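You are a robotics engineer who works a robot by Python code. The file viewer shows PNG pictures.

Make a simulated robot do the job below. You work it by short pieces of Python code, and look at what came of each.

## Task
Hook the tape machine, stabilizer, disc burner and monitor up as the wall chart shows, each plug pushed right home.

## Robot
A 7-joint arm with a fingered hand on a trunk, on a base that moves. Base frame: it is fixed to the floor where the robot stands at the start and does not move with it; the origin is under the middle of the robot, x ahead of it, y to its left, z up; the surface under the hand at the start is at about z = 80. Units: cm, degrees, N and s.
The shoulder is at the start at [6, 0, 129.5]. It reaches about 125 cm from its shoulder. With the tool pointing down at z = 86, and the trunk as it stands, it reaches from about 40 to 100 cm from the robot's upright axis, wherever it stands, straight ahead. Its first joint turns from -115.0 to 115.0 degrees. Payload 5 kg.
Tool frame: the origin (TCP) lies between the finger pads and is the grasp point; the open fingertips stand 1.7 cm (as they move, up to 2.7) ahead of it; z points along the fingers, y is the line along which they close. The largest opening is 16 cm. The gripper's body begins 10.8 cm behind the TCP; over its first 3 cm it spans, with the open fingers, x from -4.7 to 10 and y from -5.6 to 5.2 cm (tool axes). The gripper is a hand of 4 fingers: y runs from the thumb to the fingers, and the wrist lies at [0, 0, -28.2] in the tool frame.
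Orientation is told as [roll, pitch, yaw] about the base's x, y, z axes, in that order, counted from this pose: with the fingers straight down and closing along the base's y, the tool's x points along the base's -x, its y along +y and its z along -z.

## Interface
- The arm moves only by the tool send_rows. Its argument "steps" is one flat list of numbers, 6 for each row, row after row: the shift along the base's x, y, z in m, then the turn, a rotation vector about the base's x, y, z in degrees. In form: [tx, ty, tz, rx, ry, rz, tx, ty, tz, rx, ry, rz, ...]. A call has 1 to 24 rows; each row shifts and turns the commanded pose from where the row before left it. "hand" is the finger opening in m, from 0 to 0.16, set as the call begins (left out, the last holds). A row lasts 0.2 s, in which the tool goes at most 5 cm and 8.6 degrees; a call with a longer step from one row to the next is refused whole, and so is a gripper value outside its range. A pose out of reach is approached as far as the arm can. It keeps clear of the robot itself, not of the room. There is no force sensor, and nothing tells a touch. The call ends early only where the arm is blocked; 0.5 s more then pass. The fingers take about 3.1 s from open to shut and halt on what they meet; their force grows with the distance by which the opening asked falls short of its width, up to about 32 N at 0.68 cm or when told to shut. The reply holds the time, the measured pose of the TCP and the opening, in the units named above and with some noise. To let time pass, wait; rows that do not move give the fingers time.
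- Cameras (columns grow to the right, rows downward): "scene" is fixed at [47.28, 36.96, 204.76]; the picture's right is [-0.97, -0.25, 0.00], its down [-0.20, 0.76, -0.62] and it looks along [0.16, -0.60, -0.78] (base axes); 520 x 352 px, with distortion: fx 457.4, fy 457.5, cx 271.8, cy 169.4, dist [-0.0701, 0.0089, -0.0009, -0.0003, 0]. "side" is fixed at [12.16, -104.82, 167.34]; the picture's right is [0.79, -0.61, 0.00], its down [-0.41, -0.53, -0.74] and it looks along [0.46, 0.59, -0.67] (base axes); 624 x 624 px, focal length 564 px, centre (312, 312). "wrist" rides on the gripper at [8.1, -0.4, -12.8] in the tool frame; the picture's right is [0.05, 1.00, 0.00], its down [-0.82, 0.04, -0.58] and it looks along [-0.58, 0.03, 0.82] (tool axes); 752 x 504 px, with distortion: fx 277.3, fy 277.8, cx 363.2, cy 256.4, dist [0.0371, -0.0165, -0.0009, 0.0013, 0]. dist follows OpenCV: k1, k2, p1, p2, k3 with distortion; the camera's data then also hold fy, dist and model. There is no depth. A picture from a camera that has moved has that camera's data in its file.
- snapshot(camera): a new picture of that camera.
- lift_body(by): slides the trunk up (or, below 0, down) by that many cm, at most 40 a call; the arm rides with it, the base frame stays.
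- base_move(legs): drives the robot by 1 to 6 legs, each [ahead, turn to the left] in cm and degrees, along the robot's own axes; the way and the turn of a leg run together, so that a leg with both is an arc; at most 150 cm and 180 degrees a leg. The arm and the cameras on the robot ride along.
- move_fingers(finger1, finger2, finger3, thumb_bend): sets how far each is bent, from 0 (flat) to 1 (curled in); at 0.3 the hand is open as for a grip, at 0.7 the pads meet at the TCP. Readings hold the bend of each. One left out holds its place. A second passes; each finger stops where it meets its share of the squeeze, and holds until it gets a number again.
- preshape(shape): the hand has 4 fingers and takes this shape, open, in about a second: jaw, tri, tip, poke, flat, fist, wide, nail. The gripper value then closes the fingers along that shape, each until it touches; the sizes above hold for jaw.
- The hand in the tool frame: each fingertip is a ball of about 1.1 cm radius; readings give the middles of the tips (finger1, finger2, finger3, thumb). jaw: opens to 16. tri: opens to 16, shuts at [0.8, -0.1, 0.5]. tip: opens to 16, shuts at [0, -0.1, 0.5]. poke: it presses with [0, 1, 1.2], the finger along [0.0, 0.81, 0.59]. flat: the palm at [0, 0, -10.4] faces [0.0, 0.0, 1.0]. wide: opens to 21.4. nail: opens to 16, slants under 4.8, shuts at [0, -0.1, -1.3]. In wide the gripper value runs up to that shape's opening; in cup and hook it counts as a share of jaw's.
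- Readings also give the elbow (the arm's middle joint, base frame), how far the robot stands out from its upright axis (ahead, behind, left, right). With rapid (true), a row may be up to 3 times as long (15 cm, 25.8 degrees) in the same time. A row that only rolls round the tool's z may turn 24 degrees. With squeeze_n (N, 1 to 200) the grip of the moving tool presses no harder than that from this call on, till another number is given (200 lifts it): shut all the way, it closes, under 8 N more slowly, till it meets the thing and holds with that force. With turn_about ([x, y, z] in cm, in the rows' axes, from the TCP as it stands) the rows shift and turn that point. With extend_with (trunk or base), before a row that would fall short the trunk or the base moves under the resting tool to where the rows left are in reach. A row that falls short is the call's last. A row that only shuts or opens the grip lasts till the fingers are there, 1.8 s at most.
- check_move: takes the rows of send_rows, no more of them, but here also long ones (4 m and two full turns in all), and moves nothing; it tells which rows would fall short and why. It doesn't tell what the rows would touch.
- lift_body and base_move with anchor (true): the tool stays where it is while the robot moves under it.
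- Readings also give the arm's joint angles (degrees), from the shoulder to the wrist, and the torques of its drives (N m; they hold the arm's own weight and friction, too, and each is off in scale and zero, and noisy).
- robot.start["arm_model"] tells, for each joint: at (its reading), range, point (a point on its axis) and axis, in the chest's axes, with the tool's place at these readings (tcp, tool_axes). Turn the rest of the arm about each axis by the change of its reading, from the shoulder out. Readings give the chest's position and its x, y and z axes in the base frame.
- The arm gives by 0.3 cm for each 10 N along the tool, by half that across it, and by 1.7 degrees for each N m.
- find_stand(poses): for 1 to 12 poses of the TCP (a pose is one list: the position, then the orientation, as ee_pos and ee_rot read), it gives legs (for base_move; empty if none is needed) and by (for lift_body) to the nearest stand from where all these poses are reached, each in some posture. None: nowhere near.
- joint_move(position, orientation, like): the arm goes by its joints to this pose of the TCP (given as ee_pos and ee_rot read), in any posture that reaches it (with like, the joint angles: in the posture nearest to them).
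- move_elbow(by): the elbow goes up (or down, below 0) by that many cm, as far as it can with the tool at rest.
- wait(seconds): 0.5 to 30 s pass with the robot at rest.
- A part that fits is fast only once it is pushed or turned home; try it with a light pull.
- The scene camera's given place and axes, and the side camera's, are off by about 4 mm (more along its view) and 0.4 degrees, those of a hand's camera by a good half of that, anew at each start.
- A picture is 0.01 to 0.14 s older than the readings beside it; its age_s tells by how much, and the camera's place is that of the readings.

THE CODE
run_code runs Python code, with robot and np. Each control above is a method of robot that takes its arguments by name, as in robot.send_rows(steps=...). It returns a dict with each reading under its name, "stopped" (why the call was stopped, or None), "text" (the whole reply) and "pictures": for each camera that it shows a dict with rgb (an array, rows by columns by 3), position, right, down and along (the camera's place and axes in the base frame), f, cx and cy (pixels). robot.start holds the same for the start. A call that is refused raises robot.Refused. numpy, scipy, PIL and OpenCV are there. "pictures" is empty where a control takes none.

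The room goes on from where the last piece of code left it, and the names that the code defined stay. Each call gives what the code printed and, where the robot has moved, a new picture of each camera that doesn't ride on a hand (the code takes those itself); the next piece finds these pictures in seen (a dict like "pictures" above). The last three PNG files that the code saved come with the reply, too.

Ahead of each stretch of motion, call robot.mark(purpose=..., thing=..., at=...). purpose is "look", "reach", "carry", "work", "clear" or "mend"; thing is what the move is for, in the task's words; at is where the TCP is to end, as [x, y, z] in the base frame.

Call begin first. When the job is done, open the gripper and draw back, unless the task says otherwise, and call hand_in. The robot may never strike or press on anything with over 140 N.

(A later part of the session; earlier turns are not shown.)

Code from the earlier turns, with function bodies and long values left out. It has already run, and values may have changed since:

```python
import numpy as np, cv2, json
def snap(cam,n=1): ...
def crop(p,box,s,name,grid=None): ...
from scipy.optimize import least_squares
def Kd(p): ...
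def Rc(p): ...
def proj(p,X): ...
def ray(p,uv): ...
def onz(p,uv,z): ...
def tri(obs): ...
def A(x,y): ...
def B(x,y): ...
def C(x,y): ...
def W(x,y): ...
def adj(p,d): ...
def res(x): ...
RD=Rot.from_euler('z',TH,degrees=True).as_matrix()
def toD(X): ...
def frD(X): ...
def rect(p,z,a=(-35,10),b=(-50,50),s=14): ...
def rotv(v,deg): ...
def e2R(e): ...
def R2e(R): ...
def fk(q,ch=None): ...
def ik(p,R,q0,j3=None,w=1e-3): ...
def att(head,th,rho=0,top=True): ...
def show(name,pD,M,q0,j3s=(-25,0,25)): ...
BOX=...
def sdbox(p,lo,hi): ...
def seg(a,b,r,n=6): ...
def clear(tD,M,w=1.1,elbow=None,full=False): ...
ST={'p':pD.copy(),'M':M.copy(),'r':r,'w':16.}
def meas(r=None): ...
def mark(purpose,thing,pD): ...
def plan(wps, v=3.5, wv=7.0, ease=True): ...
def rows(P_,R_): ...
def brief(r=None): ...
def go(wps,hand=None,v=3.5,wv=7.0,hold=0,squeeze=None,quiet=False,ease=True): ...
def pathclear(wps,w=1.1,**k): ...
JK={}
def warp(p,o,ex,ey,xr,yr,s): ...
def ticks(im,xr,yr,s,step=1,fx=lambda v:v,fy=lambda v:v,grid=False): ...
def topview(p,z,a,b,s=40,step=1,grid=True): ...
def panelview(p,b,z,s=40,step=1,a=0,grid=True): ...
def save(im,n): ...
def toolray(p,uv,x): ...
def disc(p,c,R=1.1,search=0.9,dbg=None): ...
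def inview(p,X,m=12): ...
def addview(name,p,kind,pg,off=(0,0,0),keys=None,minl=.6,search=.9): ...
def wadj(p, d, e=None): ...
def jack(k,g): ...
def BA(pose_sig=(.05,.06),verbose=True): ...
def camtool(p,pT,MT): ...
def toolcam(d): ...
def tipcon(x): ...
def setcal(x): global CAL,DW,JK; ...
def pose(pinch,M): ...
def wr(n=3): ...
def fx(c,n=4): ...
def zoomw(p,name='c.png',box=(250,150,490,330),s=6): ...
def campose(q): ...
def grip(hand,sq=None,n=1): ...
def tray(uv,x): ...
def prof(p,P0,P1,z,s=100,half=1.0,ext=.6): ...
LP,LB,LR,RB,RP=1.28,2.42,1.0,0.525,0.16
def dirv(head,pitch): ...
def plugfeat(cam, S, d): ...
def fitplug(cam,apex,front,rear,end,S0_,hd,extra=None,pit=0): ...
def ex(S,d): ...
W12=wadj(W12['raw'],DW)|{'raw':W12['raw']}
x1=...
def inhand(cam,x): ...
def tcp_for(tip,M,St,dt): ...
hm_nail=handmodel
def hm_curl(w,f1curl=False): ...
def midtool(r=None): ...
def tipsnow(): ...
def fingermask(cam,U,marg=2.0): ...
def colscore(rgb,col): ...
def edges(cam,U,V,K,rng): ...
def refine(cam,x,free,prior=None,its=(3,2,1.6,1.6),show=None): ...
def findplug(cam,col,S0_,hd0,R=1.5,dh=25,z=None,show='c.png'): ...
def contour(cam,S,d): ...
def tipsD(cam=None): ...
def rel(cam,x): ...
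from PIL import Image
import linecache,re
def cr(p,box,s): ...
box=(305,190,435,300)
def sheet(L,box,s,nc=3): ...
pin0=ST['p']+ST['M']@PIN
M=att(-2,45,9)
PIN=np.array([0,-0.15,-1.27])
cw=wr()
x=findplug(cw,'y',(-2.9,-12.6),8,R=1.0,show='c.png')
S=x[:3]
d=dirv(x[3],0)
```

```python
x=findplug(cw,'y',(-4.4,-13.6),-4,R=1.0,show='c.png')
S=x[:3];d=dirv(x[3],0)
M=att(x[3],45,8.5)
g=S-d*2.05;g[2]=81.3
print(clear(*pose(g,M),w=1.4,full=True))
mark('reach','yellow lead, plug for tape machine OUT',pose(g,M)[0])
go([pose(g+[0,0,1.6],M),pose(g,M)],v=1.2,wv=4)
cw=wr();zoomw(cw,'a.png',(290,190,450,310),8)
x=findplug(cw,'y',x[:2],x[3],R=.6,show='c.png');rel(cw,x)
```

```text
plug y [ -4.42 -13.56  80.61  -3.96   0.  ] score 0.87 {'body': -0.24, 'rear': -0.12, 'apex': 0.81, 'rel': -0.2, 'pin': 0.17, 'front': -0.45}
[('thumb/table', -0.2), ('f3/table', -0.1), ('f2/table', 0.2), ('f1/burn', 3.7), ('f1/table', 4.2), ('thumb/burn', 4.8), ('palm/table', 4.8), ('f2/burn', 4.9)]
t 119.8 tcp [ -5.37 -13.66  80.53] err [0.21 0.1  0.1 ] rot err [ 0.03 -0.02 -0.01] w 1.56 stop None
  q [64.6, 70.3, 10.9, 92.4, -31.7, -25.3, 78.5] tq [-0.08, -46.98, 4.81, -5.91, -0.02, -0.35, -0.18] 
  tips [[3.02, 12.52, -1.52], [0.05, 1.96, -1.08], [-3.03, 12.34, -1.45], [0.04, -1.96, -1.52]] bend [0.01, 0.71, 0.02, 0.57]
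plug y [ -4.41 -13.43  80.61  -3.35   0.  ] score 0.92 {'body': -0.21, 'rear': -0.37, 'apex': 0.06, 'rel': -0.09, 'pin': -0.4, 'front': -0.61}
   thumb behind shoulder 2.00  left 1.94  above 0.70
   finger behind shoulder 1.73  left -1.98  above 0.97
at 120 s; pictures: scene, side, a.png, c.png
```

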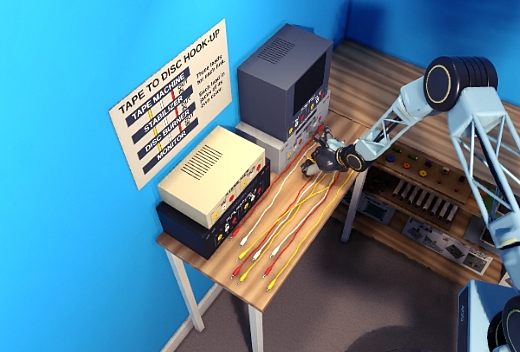

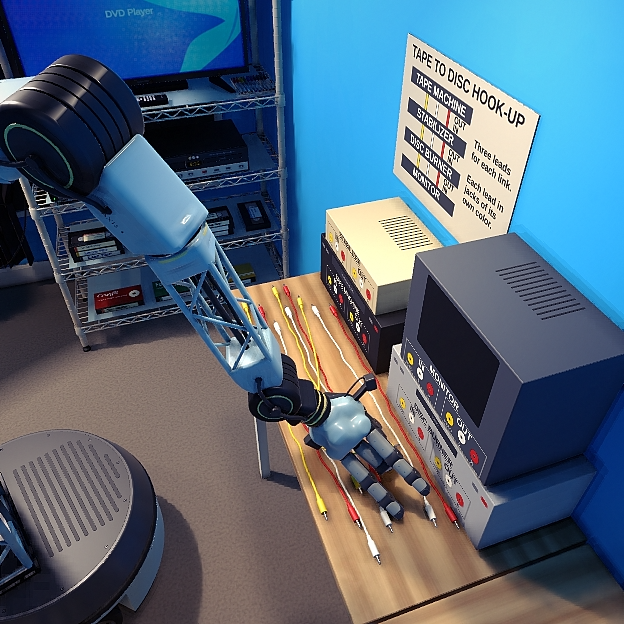

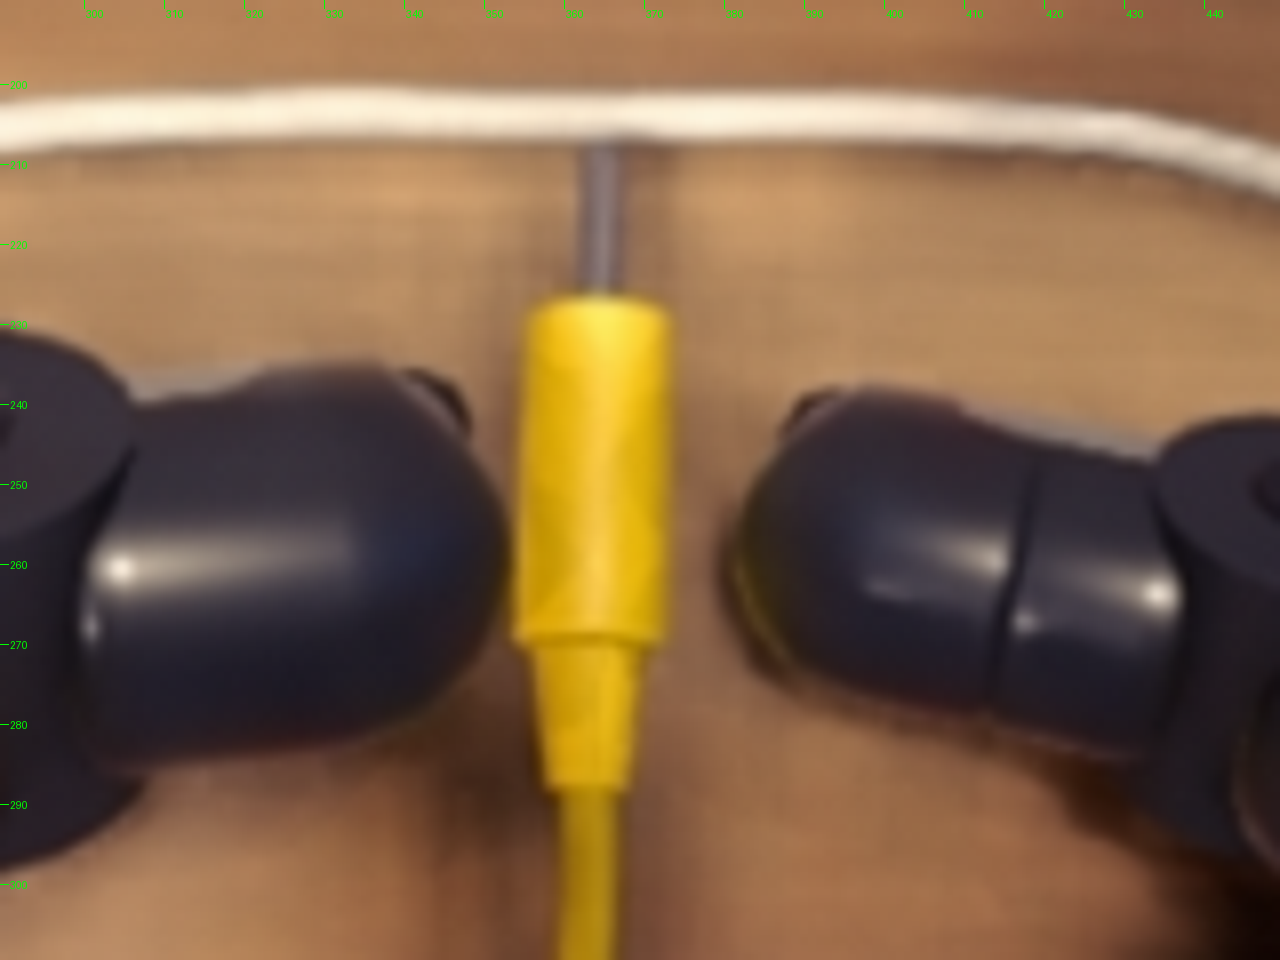

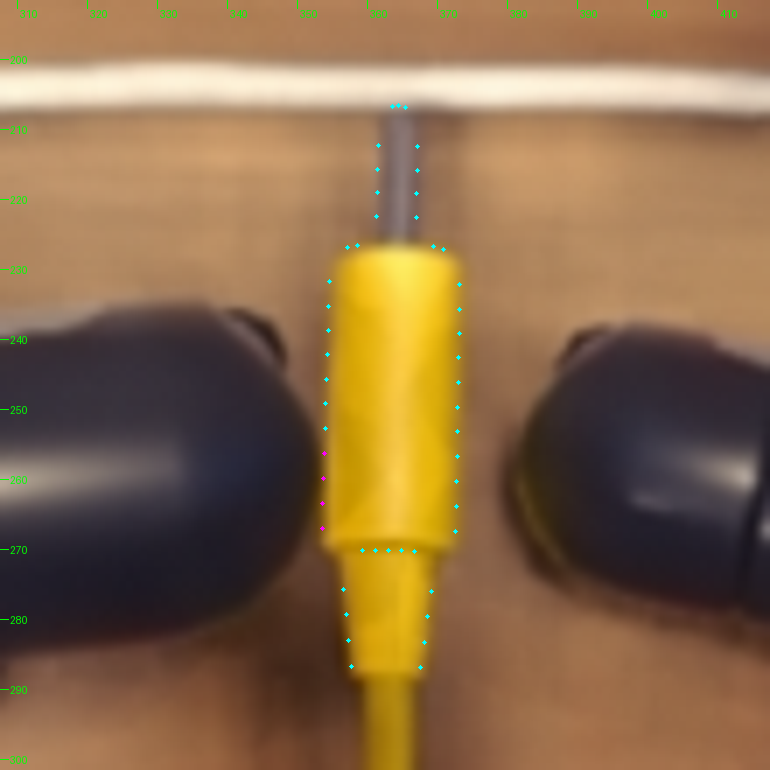

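```python
grip(0.03,6)
cw1=wr()
mark('carry','yellow lead to tape machine OUT',ST['p']+[-1,0,3])
go([(ST['p']+[-.1,0,1.2],ST['M']),(ST['p']+[-.8,0.8,3.2],ST['M'])],v=0.8)
cw=wr()
save(sheet([('shut',cw1),('lift',cw)],(305,190,435,300),6,2),'a.png')
```

```text
t 121.3 tcp [ -5.38 -13.7   80.54] err [0.2  0.06 0.11] rot err [-0.34  0.05 -0.06] w 0.39 stop None
  q [64.2, 70.2, 10.5, 92.5, -31.1, -25.6, 78.2] tq [-0.36, -46.78, 4.5, -5.5, 0.21, -0.61, 0.03] 
  tips [[2.99, 11.33, -0.55], [-0.01, 1.07, -1.2], [-3.0, 11.67, -0.87], [0.08, -1.68, -1.4]] bend [0.12, 0.74, 0.08, 0.87]
t 123.2 tcp [ -6.37 -12.91  83.4 ] err [ 0.02  0.05 -0.23] rot err [-0.05  0.07 -0.08] w 0.31 stop None
  q [64.6, 66.5, 10.8, 96.5, -30.6, -25.7, 78.0] tq [0.46, -50.21, 5.47, -8.06, 0.1, -1.38, -0.04] 
  tips [[3.0, 11.13, -0.44], [-0.01, 1.08, -1.06], [-3.05, 10.99, -0.37], [0.08, -1.68, -1.4]] bend [0.13, 0.74, 0.15, 0.86]
at 123 s; pictures: scene, side, a.png
```

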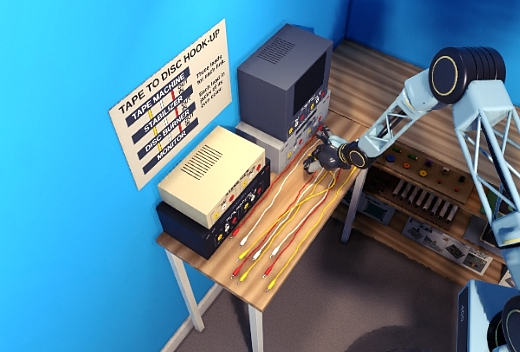

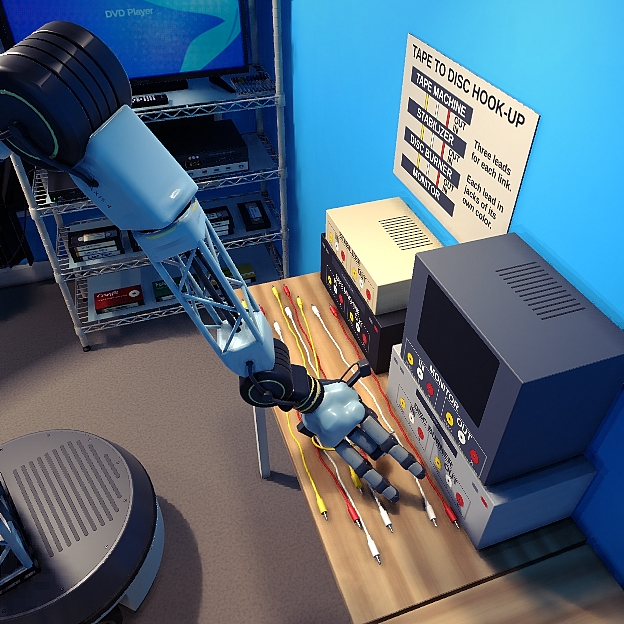

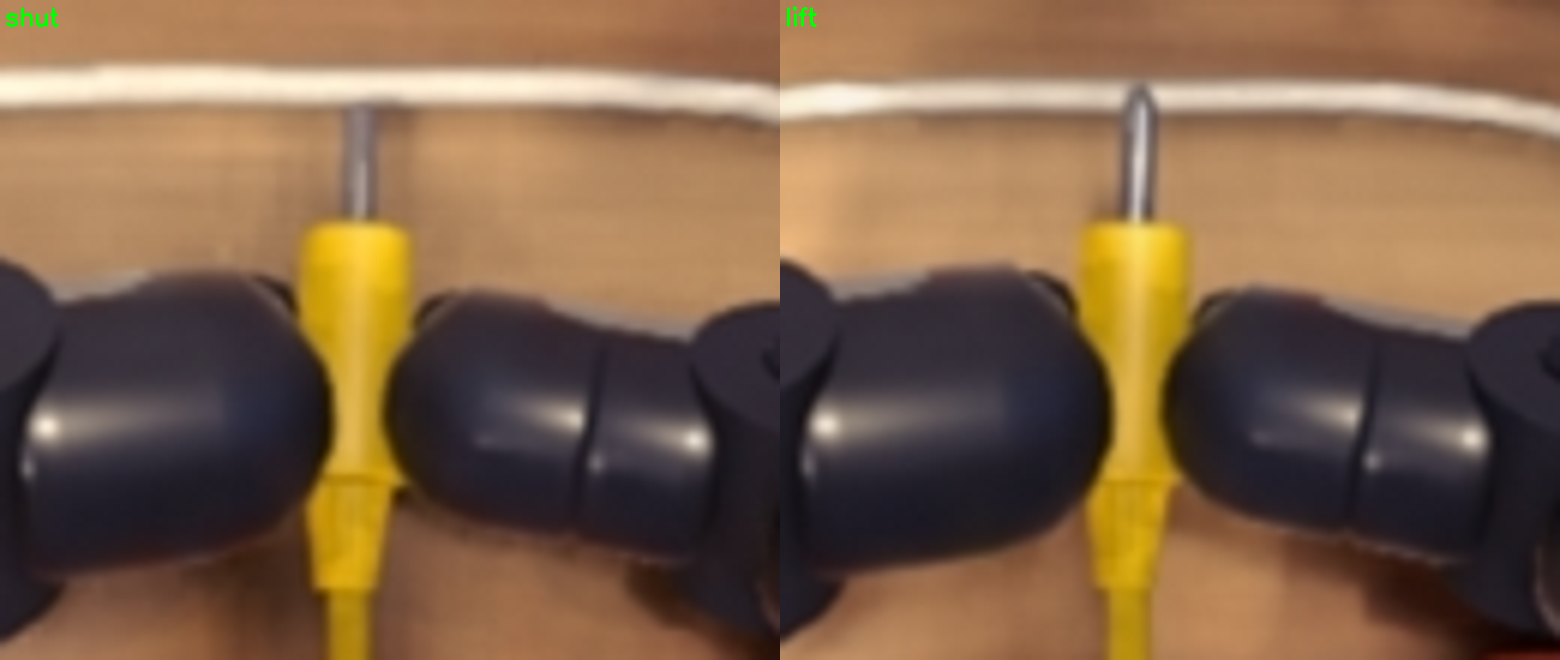

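```python
pT,MT=campose(cw)
St0,dt0=(x[:3]-campose(cw1)[0])@campose(cw1)[1],dirv(x[3],0)@campose(cw1)[1]
print('on desk',St0,dt0)
S=pT+MT@St0;d=MT@dt0
x2,sd,info=refine(cw,[*S,np.degrees(np.arctan2(d[1],d[0])),0],[0,1,2,3,4],show='c.png');print(x2,sd,info,inhand(cw,x2));rel(cw,x2)
x3,sd,info=refine(cw1,x,[0,1,2,3,4]);print(x3,sd,info,inhand(cw1,x3));rel(cw1,x3)
```

```text
on desk [ 0.83 -0.4   0.65] [ 0.71 -0.01  0.71]
[ -5.26 -12.79  83.3   -2.27   4.37] [0.04 0.03 0.14 0.53 2.2 ] {'body': 0.05, 'rear': 0.02, 'apex': -0.08, 'rel': 0.0, 'pin': -0.43, 'front': 0.07} (array([ 0.66, -0.19,  0.83]), array([ 0.76, -0.02,  0.65]))
   thumb behind shoulder 1.93  left 1.70  above 0.93
   finger behind shoulder 1.84  left -1.08  above 1.04
[ -4.31 -13.76  80.06  -1.75   7.99] [0.03 0.02 0.11 0.53 1.9 ] {'body': -0.12, 'rear': 0.06, 'apex': 0.01, 'rel': 0.6, 'pin': -0.47, 'front': -0.01} (array([ 0.49, -0.17,  1.16]), array([ 0.8 , -0.02,  0.6 ]))
   thumb behind shoulder 2.03  left 1.81  above 1.27
   finger behind shoulder 2.06  left -0.94  above 1.48
at 123 s; pictures: c.png
```

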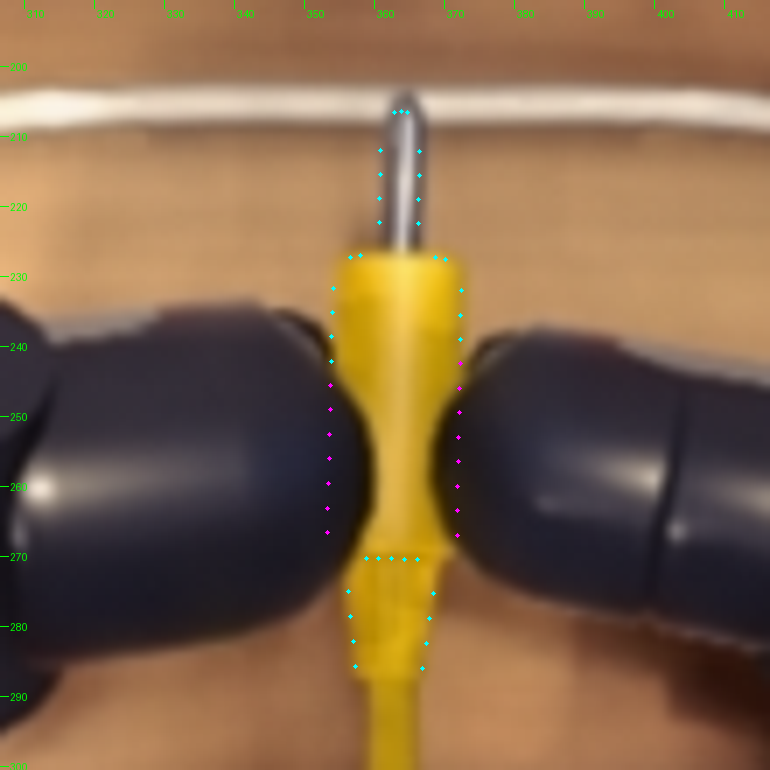

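```python
ST['r']=robot.move_fingers(finger1=0.0,finger3=0.0);brief()
cw2=wr()
save(sheet([('lift',cw),('flat',cw2)],(305,190,435,300),6,2),'a.png')
cd=fx('side',6);cs=fx('scene',6)
pT,MT=campose(cw2);S=x2[:3]
u=proj(cd,frD(S))[0].astype(int);crop(cd,(u[0]-45,u[1]-45,u[0]+45,u[1]+45),9,'b.png',10)
u2=proj(cs,frD(S))[0].astype(int);crop(cs,(u2[0]-30,u2[1]-30,u2[0]+30,u2[1]+30),12,'c.png',10)
print(u,u2,toD(cd['position']),toD(cs['position']))
```

```text
t 124.2 tcp [ -6.37 -12.91  83.4 ] err [ 0.02  0.05 -0.23] rot err [-0.05  0.07 -0.08] w 12.47 stop None
  q [64.6, 66.6, 10.9, 96.5, -30.6, -25.7, 78.0] tq [-0.45, -50.43, 5.54, -7.93, 0.2, -1.5, -0.16] 
  tips [[3.0, 12.02, -1.03], [-0.01, 1.08, -1.06], [-3.05, 11.92, -0.97], [0.08, -1.68, -1.4]] bend [0.05, 0.74, 0.07, 0.86]
[387 433] [307 154] [-38.32 -66.   167.35] [-50.94  79.8  204.78]
at 124 s; pictures: scene, side, a.png, b.png, c.png
```

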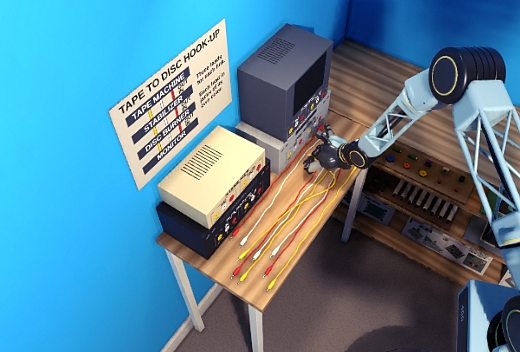

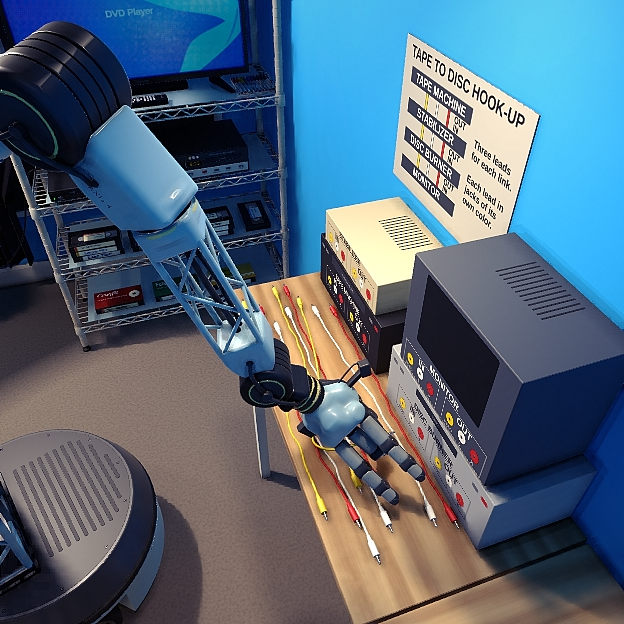

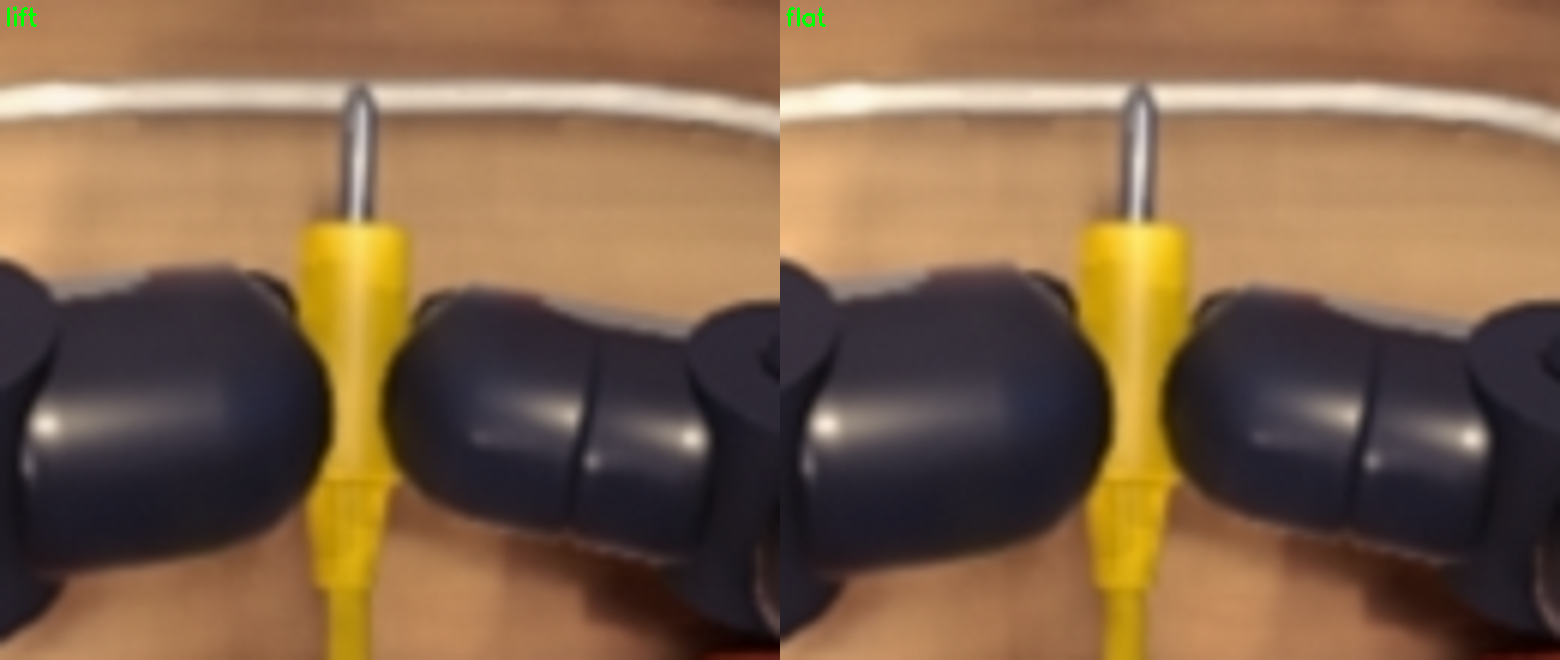

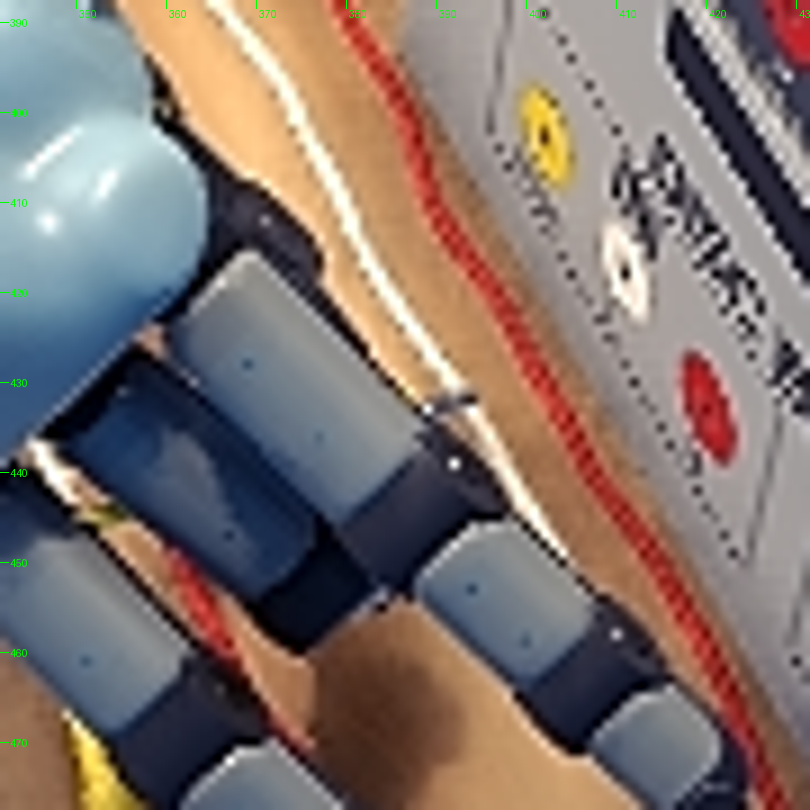

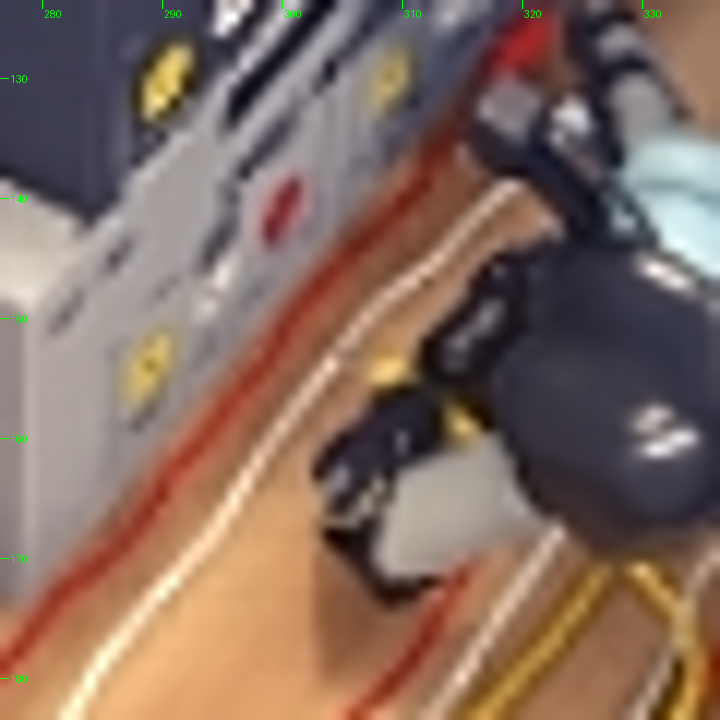

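```python
X,res=tri([(cw2,(364.3,204.5)),(cd,(394.2,432.0))]);print('tip',toD(X),res)
print('model tip',x2[:3]+dirv(x2[3],x2[4])*LP)
for pit in (0,5,10,15):
    xx,sd,info=refine(cw2,[*x2[:4],pit],[0,1,2,3]);d=dirv(xx[3],xx[4])
    print(pit,xx,proj(cd,frD(np.array([xx[:3]+d*.5,xx[:3]+d*LP]))).ravel(),info)
# how well does the side camera sit on the jacks here
for k in ('BI_y','BI_w','BI_r','TO_y','TO_w','TO_r','MI_y','MI_w','SO_y','SO_w','SO_r'):
    r=disc(cd,JK[k]);r2=disc(cw2,JK[k]) if k[:2]=='BI' else None
    print(k,None if r is None else (r['X']-JK[k],r['inl']),None if r2 is None else (r2['X']-JK[k],r2['inl']))
u=proj(cd,frD(x2[:3]))[0].astype(int);crop(cd,(u[0]-6,u[1]-12,u[0]+18,u[1]+12),40,'b.png',2)
```

```text
tip [ -3.95 -12.88  83.35] [array([-0.1,  1.6]), array([ 0.5, -0.2])]
model tip [ -3.99 -12.84  83.4 ]
0 [ -5.34 -12.75  83.52  -3.06   0.  ] [390.01 432.11 394.04 431.12] {'body': 0.0, 'rear': 0.0, 'apex': 0.2, 'rel': -0.23, 'pin': -0.46, 'front': 0.0}
5 [ -5.25 -12.8   83.28  -2.04   5.  ] [390.44 432.8  394.45 431.53] {'body': 0.08, 'rear': 0.02, 'apex': -0.16, 'rel': 0.07, 'pin': -0.43, 'front': 0.1}
10 [ -5.2  -12.82  83.22  -1.18  10.  ] [390.66 432.86 394.64 431.33] {'body': 0.11, 'rear': 0.0, 'apex': -0.75, 'rel': 0.25, 'pin': -0.71, 'front': 0.12}
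15 [ -5.2  -12.82  83.32  -1.08  15.  ] [390.73 432.41 394.67 430.67] {'body': -0.05, 'rear': -0.06, 'apex': -0.04, 'rel': 0.36, 'pin': -1.33, 'front': 0.07}
BI_y (array([ 0.  ,  0.05, -0.04]), np.float64(0.7291666666666666)) (array([ 0.  , -0.06,  0.06]), np.float64(1.0))
BI_w (array([ 0.  , -0.02,  0.  ]), np.float64(0.6666666666666666)) (array([ 0.  , -0.04,  0.07]), np.float64(0.9166666666666666))
BI_r (array([0.  , 0.  , 0.02]), np.float64(0.7708333333333334)) (array([ 0.  , -0.02,  0.06]), np.float64(1.0))
TO_y (array([ 0.  ,  0.04, -0.04]), np.float64(0.6875)) None
TO_w (array([ 0.  ,  0.03, -0.01]), np.float64(0.7291666666666666)) None
TO_r (array([ 0.  ,  0.02, -0.04]), np.float64(0.7083333333333334)) None
MI_y (array([ 0.  , -0.02,  0.01]), np.float64(0.9583333333333334)) None
MI_w (array([ 0.  , -0.01,  0.01]), np.float64(0.8958333333333334)) None
SO_y (array([ 0.  , -0.11, -0.96]), np.float64(0.25)) None
SO_w (array([0.  , 0.08, 0.1 ]), np.float64(0.5416666666666666)) None
SO_r (array([ 0.  ,  0.01, -0.  ]), np.float64(0.75)) None
at 124 s; pictures: b.png
```

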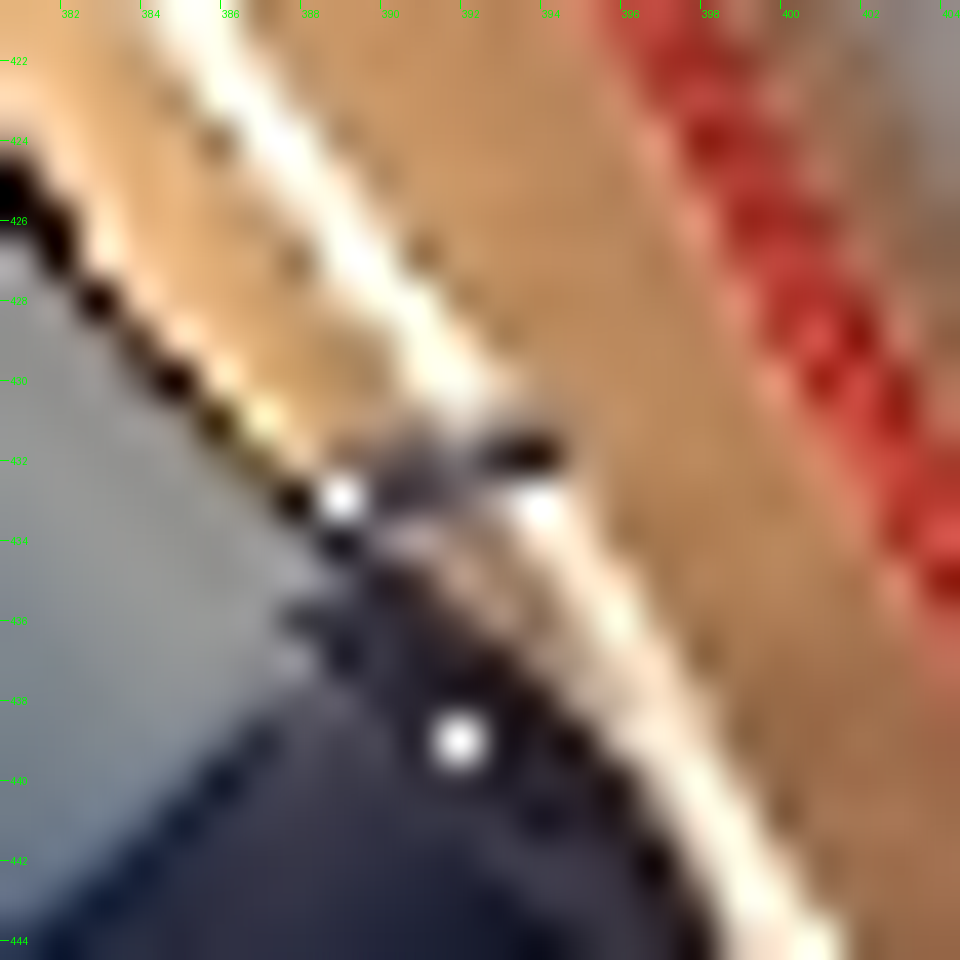

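```python
def hm_now(w=None):
    t=np.array(ST['r']['fingertips']);ww=(t[1,1]-t[3,1])-2.35 if w is None else w
    m=hm_nail(ww)
    m['f1']=np.array(seg(t[0],[3,4,-11.5],1.1,10));m['f3']=np.array(seg(t[2],[-3,4,-11.5],1.1,10));return m
handmodel=lambda w:hm_now(w)
St,dt=inhand(cw2,np.array([-5.27,-12.79,83.33,-2.3,4.]));print(St,dt)
J=JK['TO_y'];M=att(-3,42,12);print(M@dt)
tg=tcp_for(J+[-1.5,0,0],M,St,dt)
wp=[(np.array([-7.5,-4,87.]),att(-4,44,10)),(np.array([-6.5,10,87.]),att(-3,43,12)),tg]
print(pathclear(wp,.3,v=3))
print(clear(*tcp_for(J+[LP,0,0],att(-7,42,12),St,dt),w=.3,full=True))
mark('carry','yellow lead to tape machine OUT',tg[0])
go(wp,v=3)
cw=wr();crop(cw,(240,100,500,330),5,'a.png',20)
cd=fx('side',6);u=proj(cd,frD(J))[0].astype(int);crop(cd,(u[0]-45,u[1]-35,u[0]+25,u[1]+35),12,'b.png',10)
```

```text
[ 0.67 -0.19  0.8 ] [ 0.76 -0.02  0.65]
[ 1.   -0.03  0.02]
(13, [('f1/tape', 1.7), ('thumb/tape', 3.3), ('f2/tape', 3.3), ('f1/stab', 3.4), ('f3/table', 3.5), ('thumb/table', 3.7)])
[('f1/tape', -0.3), ('thumb/tape', 0.4), ('f2/tape', 0.6), ('cam/stab', 1.2), ('f1/stab', 1.9), ('f3/tape', 4.2), ('thumb/table', 4.2), ('f2/table', 4.5)]
t 127.3 tcp [-4.   17.31 84.72] err [ 0.08  0.21 -0.11] rot err [ 0.15 -0.2  -0.09] w 12.49 stop None
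  q [30.2, 60.6, 2.9, 111.9, 10.1, -36.3, 67.0] tq [-0.13, -46.01, 2.71, -5.87, 0.0, -1.46, -0.23] 
  tips [[3.05, 12.12, -1.14], [-0.01, 1.08, -1.06], [-3.05, 11.92, -0.97], [0.08, -1.68, -1.4]] bend [0.05, 0.74, 0.07, 0.86]
at 127 s; pictures: scene, side, a.png, b.png
```

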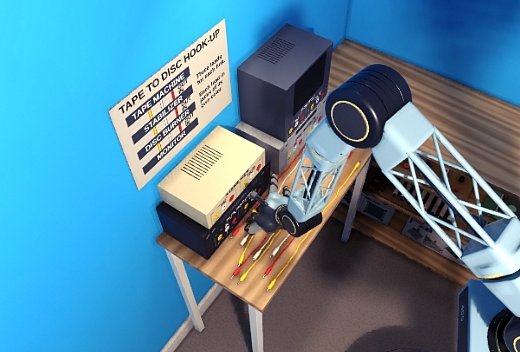

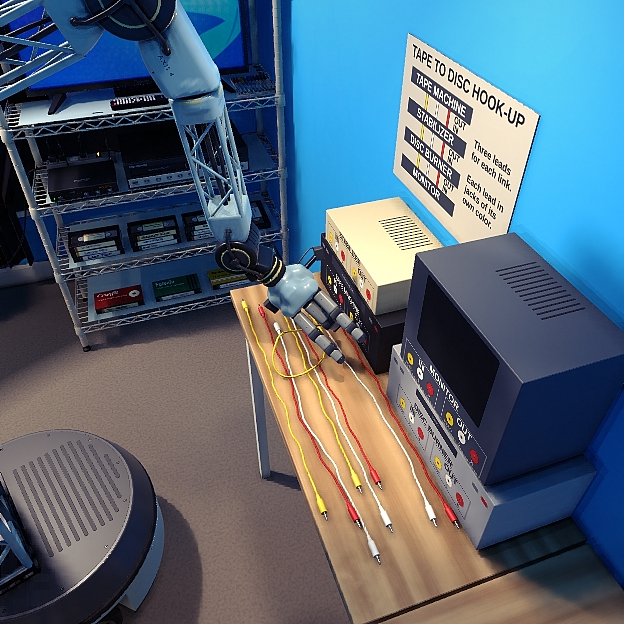

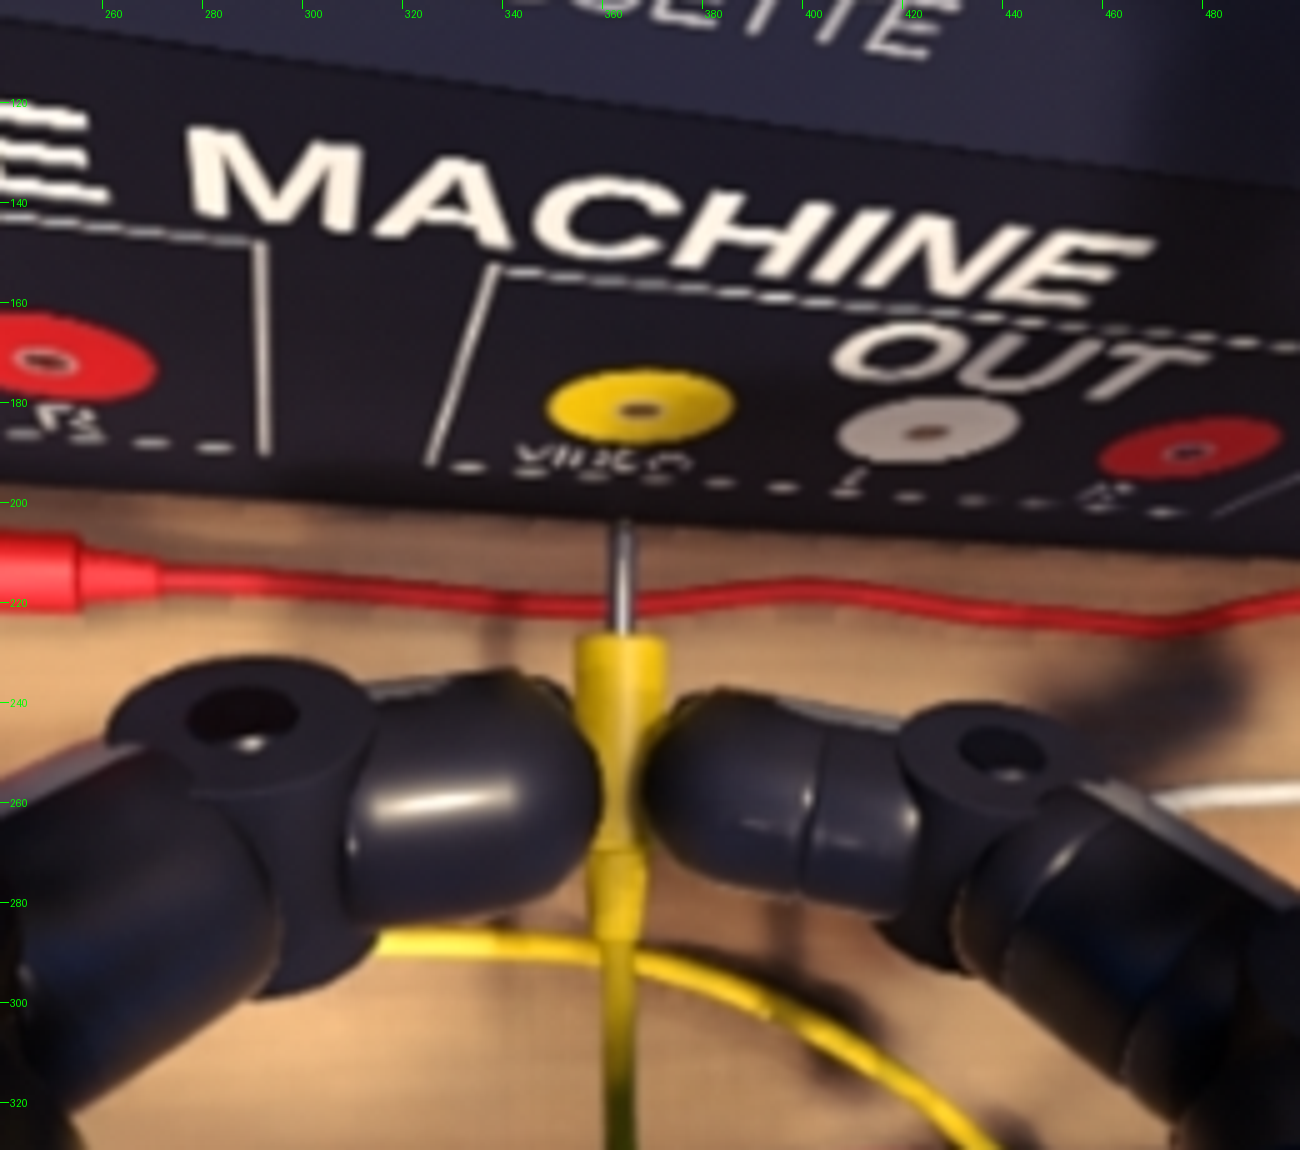

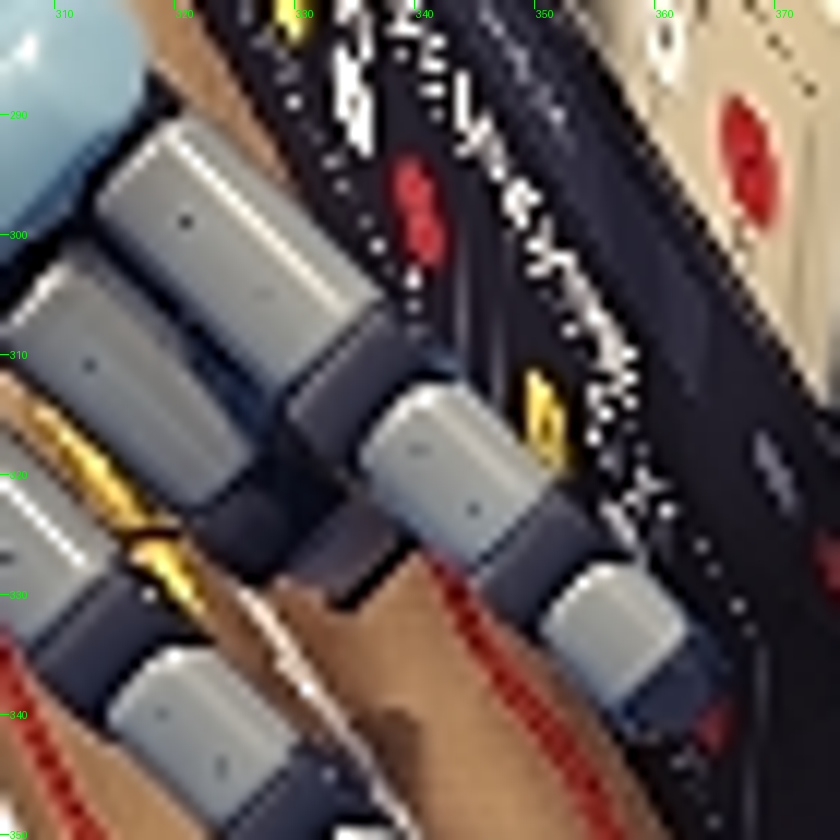

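```python
def locate(cam,keys=None,verbose=True,search=.5):
    # correct the camera's pose from the jack rings it sees
    obs=[];o=toD(cam['position'])
    for k in (keys or JK):
        J=JK[k];v=frD(J)-cam['position']
        if v@cam['along']<.45*np.linalg.norm(v) or np.linalg.norm(v)>30: continue
        u=proj(cam,frD(J))[0]
        if not(25<u[0]<727 and 20<u[1]<484): continue
        r=disc(cam,J,search=search)
        if r is None or r['inl']<.75 or abs(r['rad']-1.1)>.09 or r['sc']<20: continue
        obs.append((k,r['uv']))
    if len(obs)<2:
        print('locate: too few',obs);return cam,None
    P=frD(np.array([JK[k] for k,_ in obs]));U=np.array([u for _,u in obs])
    f=lambda d:np.r_[((proj(adj(cam,d),P)-U)/.2).ravel(),d[:3]/.12,d[3:]/.15]
    s=least_squares(f,np.zeros(6),loss='soft_l1',f_scale=2)
    q=adj(cam,s.x);q.pop('sm',None)
    if verbose: print('locate',[k for k,_ in obs],'shift',RD.T@s.x[:3],'rot',RD.T@s.x[3:],'rms px %.2f'%(np.sqrt(np.mean(s.fun[:-6]**2))*.2))
    return q,s.x
def incam(cam,XD): return Rc(cam)@(frD(XD)-cam['position'])
def fromcam(cam,c): return toD(cam['position']+c@Rc(cam))
q2,_=locate(cw2)
X,res=tri([(q2,(364.2,203.8)),(cd0:=fx('side',1),(394.5,431.4))]);print(toD(X),res)
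tipc=ray(q2,(364.2,203.8))@Rc(q2).T*np.linalg.norm(X-q2['position']);print(tipc,np.linalg.norm(tipc))
q,_=locate(cw);tip=fromcam(q,tipc);print('tip',tip,'to hole',J-tip)
print('model',np.linalg.norm(incam(cw2,np.array([-5.27,-12.79,83.33])+dirv(-2.3,4)*LP)))
```

```text
locate ['BI_y', 'BI_w', 'BI_r', 'BO_y', 'BO_w', 'BO_r'] shift [-0.05  0.05  0.03] rot [ 0.01  0.01 -0.03] rms px 0.03
[ -3.92 -12.82  83.41] [array([-0.1,  0.7]), array([ 0.2, -0.1])]
[ 0.06 -3.04 16.06] 16.348294904306783
locate ['TI_y', 'TI_w', 'TI_r', 'TO_y', 'TO_w', 'TO_r'] shift [0.02 0.21 0.13] rot [ 0.04 -0.03  0.11] rms px 0.06
tip [-1.56 17.36 84.51] to hole [ 1.3  -0.19  0.16]
model 16.258876958499666
at 127 s; pictures: none, as the robot has not moved
```

```python
def aim(J,n=3,show='a.png',verbose=True):
    cw=wr(n);q,_=locate(cw,verbose=verbose);tip=fromcam(q,tipc);print('tip',tip,'to hole',J-tip)
    if show:
        im=np.array(crop(cw,(324,170,404,300),9,show,10))
        for P,c in ((J,(0,255,0)),(tip,(0,255,255))):
            u=proj(q,frD(P))[0];cv2.circle(im,tuple(np.round((u-(324,170)+.5)*9).astype(int)),3,c,-1)
        save(im,show)
    return q,tip
ST['r']=robot.move_fingers(finger1=0.0,finger3=0.0)
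mark('work','push the yellow plug into tape machine OUT',ST['p']+[2.6,0,0])
go([(ST['p']+(J-tip)+[-.3,0,0],ST['M'])],v=.5)
q,tip=aim(J)
```

```text
t 129.3 tcp [-2.83 17.12 84.89] err [ 0.26  0.2  -0.1 ] rot err [ 0.22 -0.19 -0.02] w 12.57 stop None
  q [30.3, 60.7, 2.8, 110.5, 10.1, -35.0, 66.8] tq [0.36, -46.25, 1.86, -5.5, -0.01, -1.46, -0.16] 
  tips [[3.04, 12.08, -1.17], [-0.01, 1.08, -1.06], [-2.97, 11.99, -1.03], [0.08, -1.68, -1.4]] bend [0.03, 0.74, 0.05, 0.86]
locate ['TI_y', 'TI_w', 'TI_r', 'TO_y', 'TO_w', 'TO_r'] shift [-0.12  0.15  0.01] rot [-0.    0.04  0.01] rms px 0.05
tip [-0.68 17.07 84.67] to hole [0.41 0.1  0.  ]
at 129 s; pictures: scene, side, a.png
```

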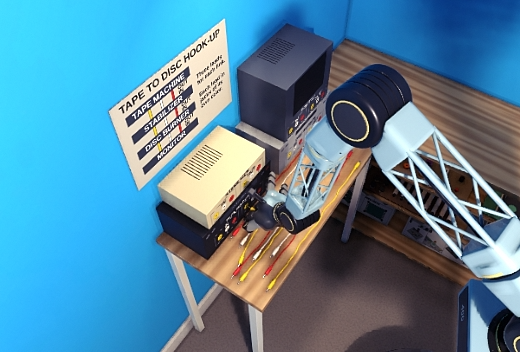

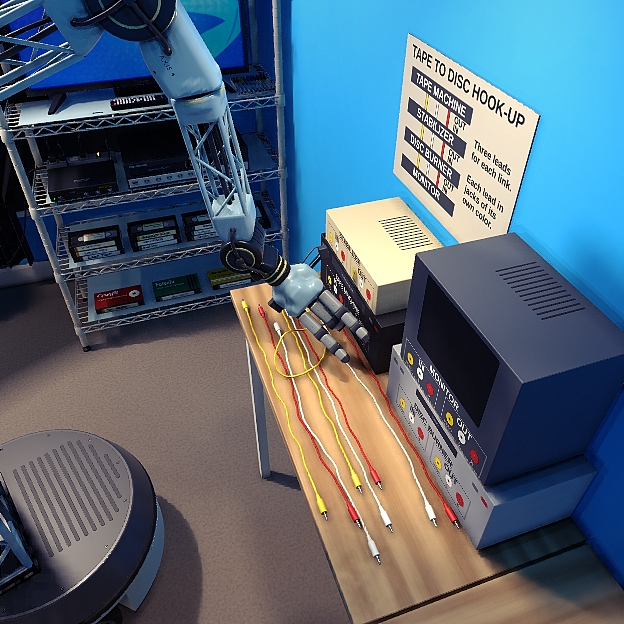

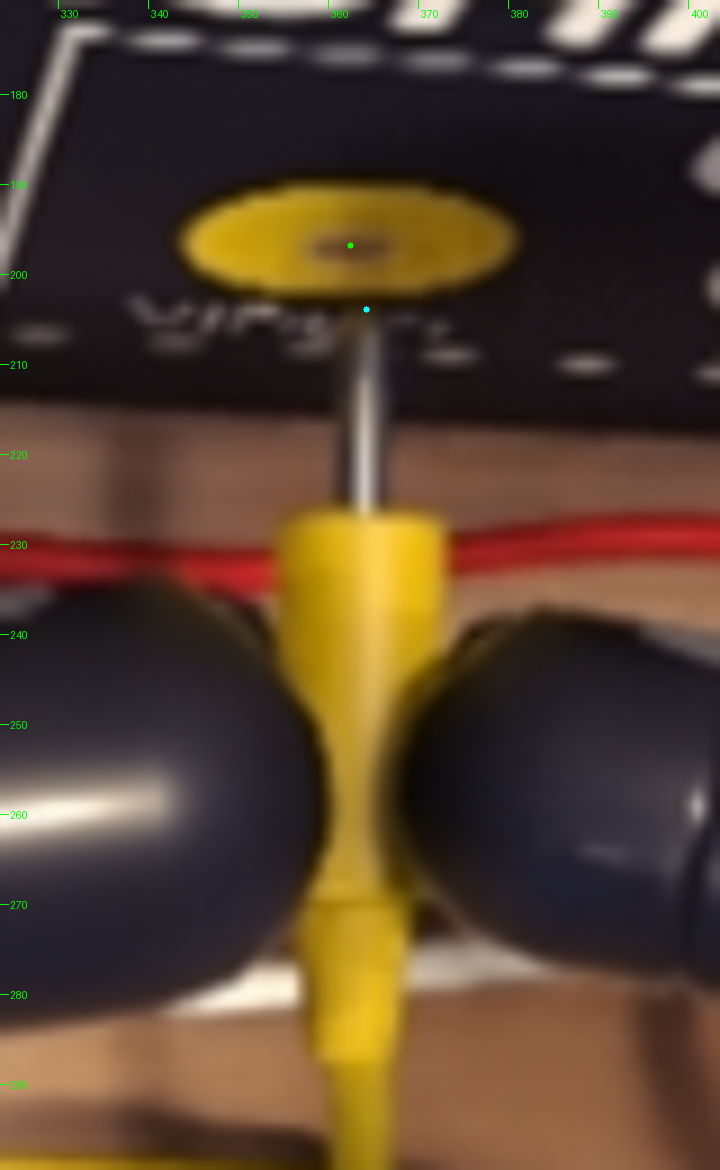

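```python
tipt=St+dt*LP
def tipmove(d,M2=None,frm=None):
    p,M=frm or (ST['p'],ST['M']);M2=M if M2 is None else M2
    return (p+M@tipt+np.array(d,float)-M2@tipt,M2)
w1=tipmove([.3,.08,0]);w2=tipmove([.85,.08,0],att(-5,42,12))
go([w1,w2],v=.2,wv=1,ease=False)
q,tip=aim(J)
```

```text
t 130.6 tcp [-2.25 17.27 84.64] err [-0.01  0.19 -0.35] rot err [ 0.12 -0.01  0.01] w 12.57 stop None
  q [27.9, 60.8, 1.1, 109.3, 12.6, -33.8, 68.1] tq [-0.75, -47.99, 1.48, -7.21, 0.0, -1.63, -0.19] 
  tips [[3.04, 12.08, -1.17], [-0.01, 1.08, -1.06], [-2.97, 11.99, -1.03], [0.08, -1.68, -1.4]] bend [0.03, 0.74, 0.05, 0.86]
locate ['TI_y', 'TI_w', 'TI_r', 'TO_y', 'TO_w', 'TO_r'] shift [-0.03  0.01  0.03] rot [0.06 0.01 0.1 ] rms px 0.09
tip [ 0.22 17.21 84.65] to hole [-0.48 -0.05  0.02]
at 131 s; pictures: scene, side, a.png
```

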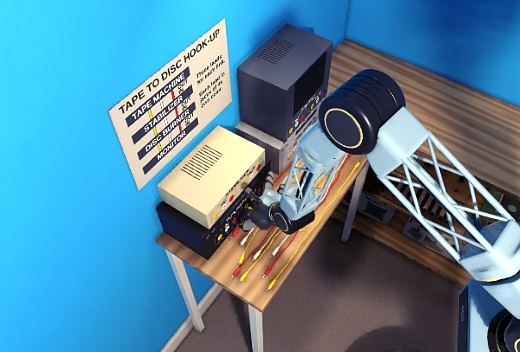

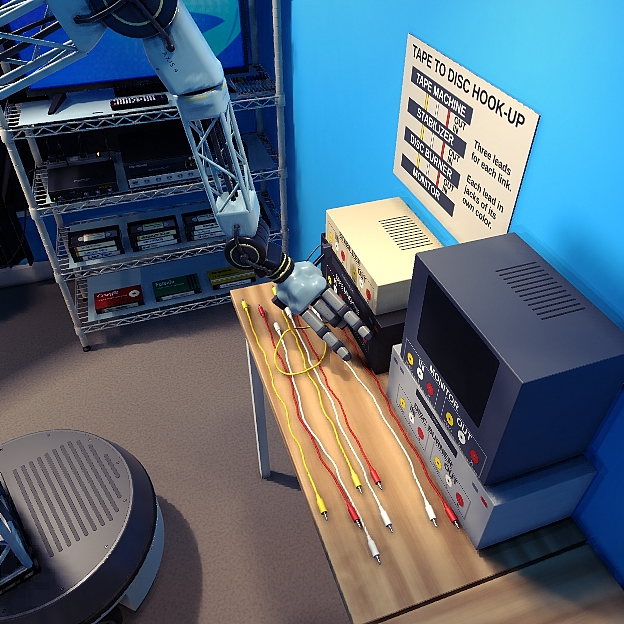

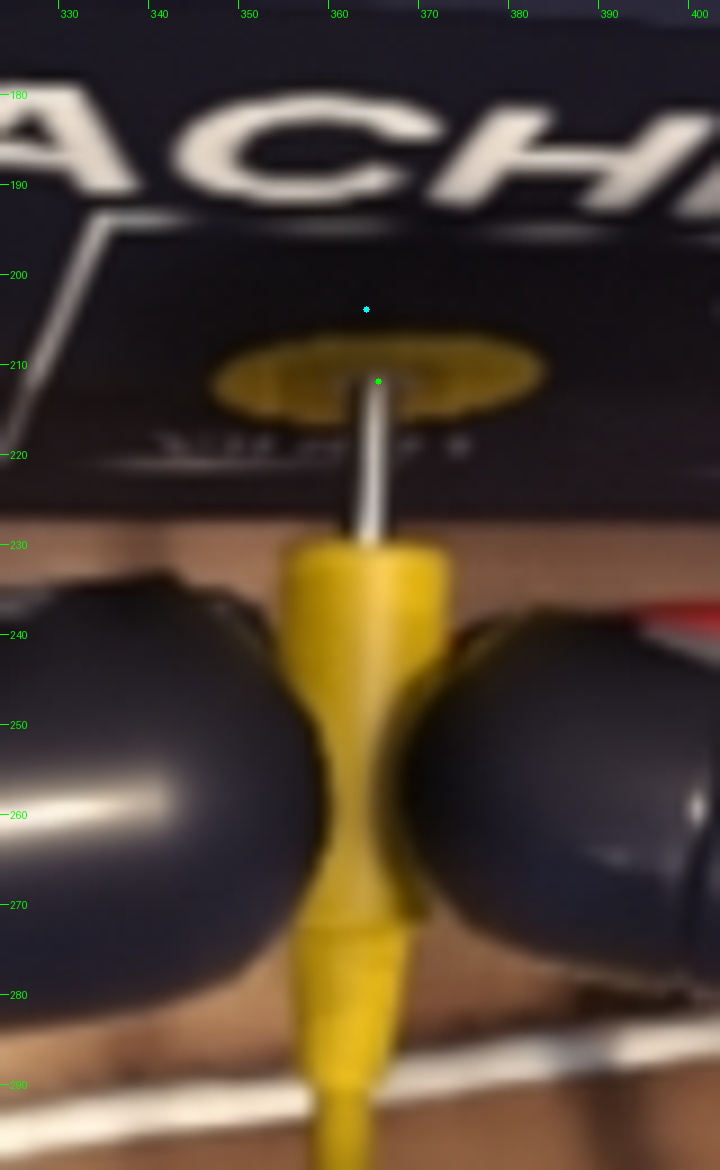

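```python
cw=wr(8);q,_=locate(cw)
im=cw['rgb'][198:240,340:392].astype(float);im=np.clip((im/140)**.7*255,0,255).astype(np.uint8)
save(np.array(Image.fromarray(im).resize((52*24,42*24),Image.BICUBIC)),'a.png')
pT,MT=campose(cw);S=pT+MT@St-[.17,0,0]
xx,sd,info=refine(q,[*S,-5,1],[0,1,2,3,4],show='c.png');print(xx,sd,info,xx[:3]+dirv(xx[3],xx[4])*LP,J)
cd=fx('side',6);u=proj(cd,frD(J))[0].astype(int);crop(cd,(u[0]-35,u[1]-25,u[0]+25,u[1]+35),12,'b.png',10)
```

```text
locate ['TI_y', 'TI_w', 'TI_r', 'TO_y', 'TO_w', 'TO_r'] shift [-0.03  0.02  0.04] rot [-0.    0.01  0.1 ] rms px 0.07
[-1.32 17.34 84.76 -1.57 12.05] [0.01 0.01 0.   1.44 5.35] {'body': 0.02, 'rear': 0.15, 'apex': 0.07, 'rel': 0.24, 'pin': -0.57, 'front': -0.15} [-0.07 17.3  85.02] [-0.26 17.17 84.67]
at 131 s; pictures: a.png, c.png, b.png
```

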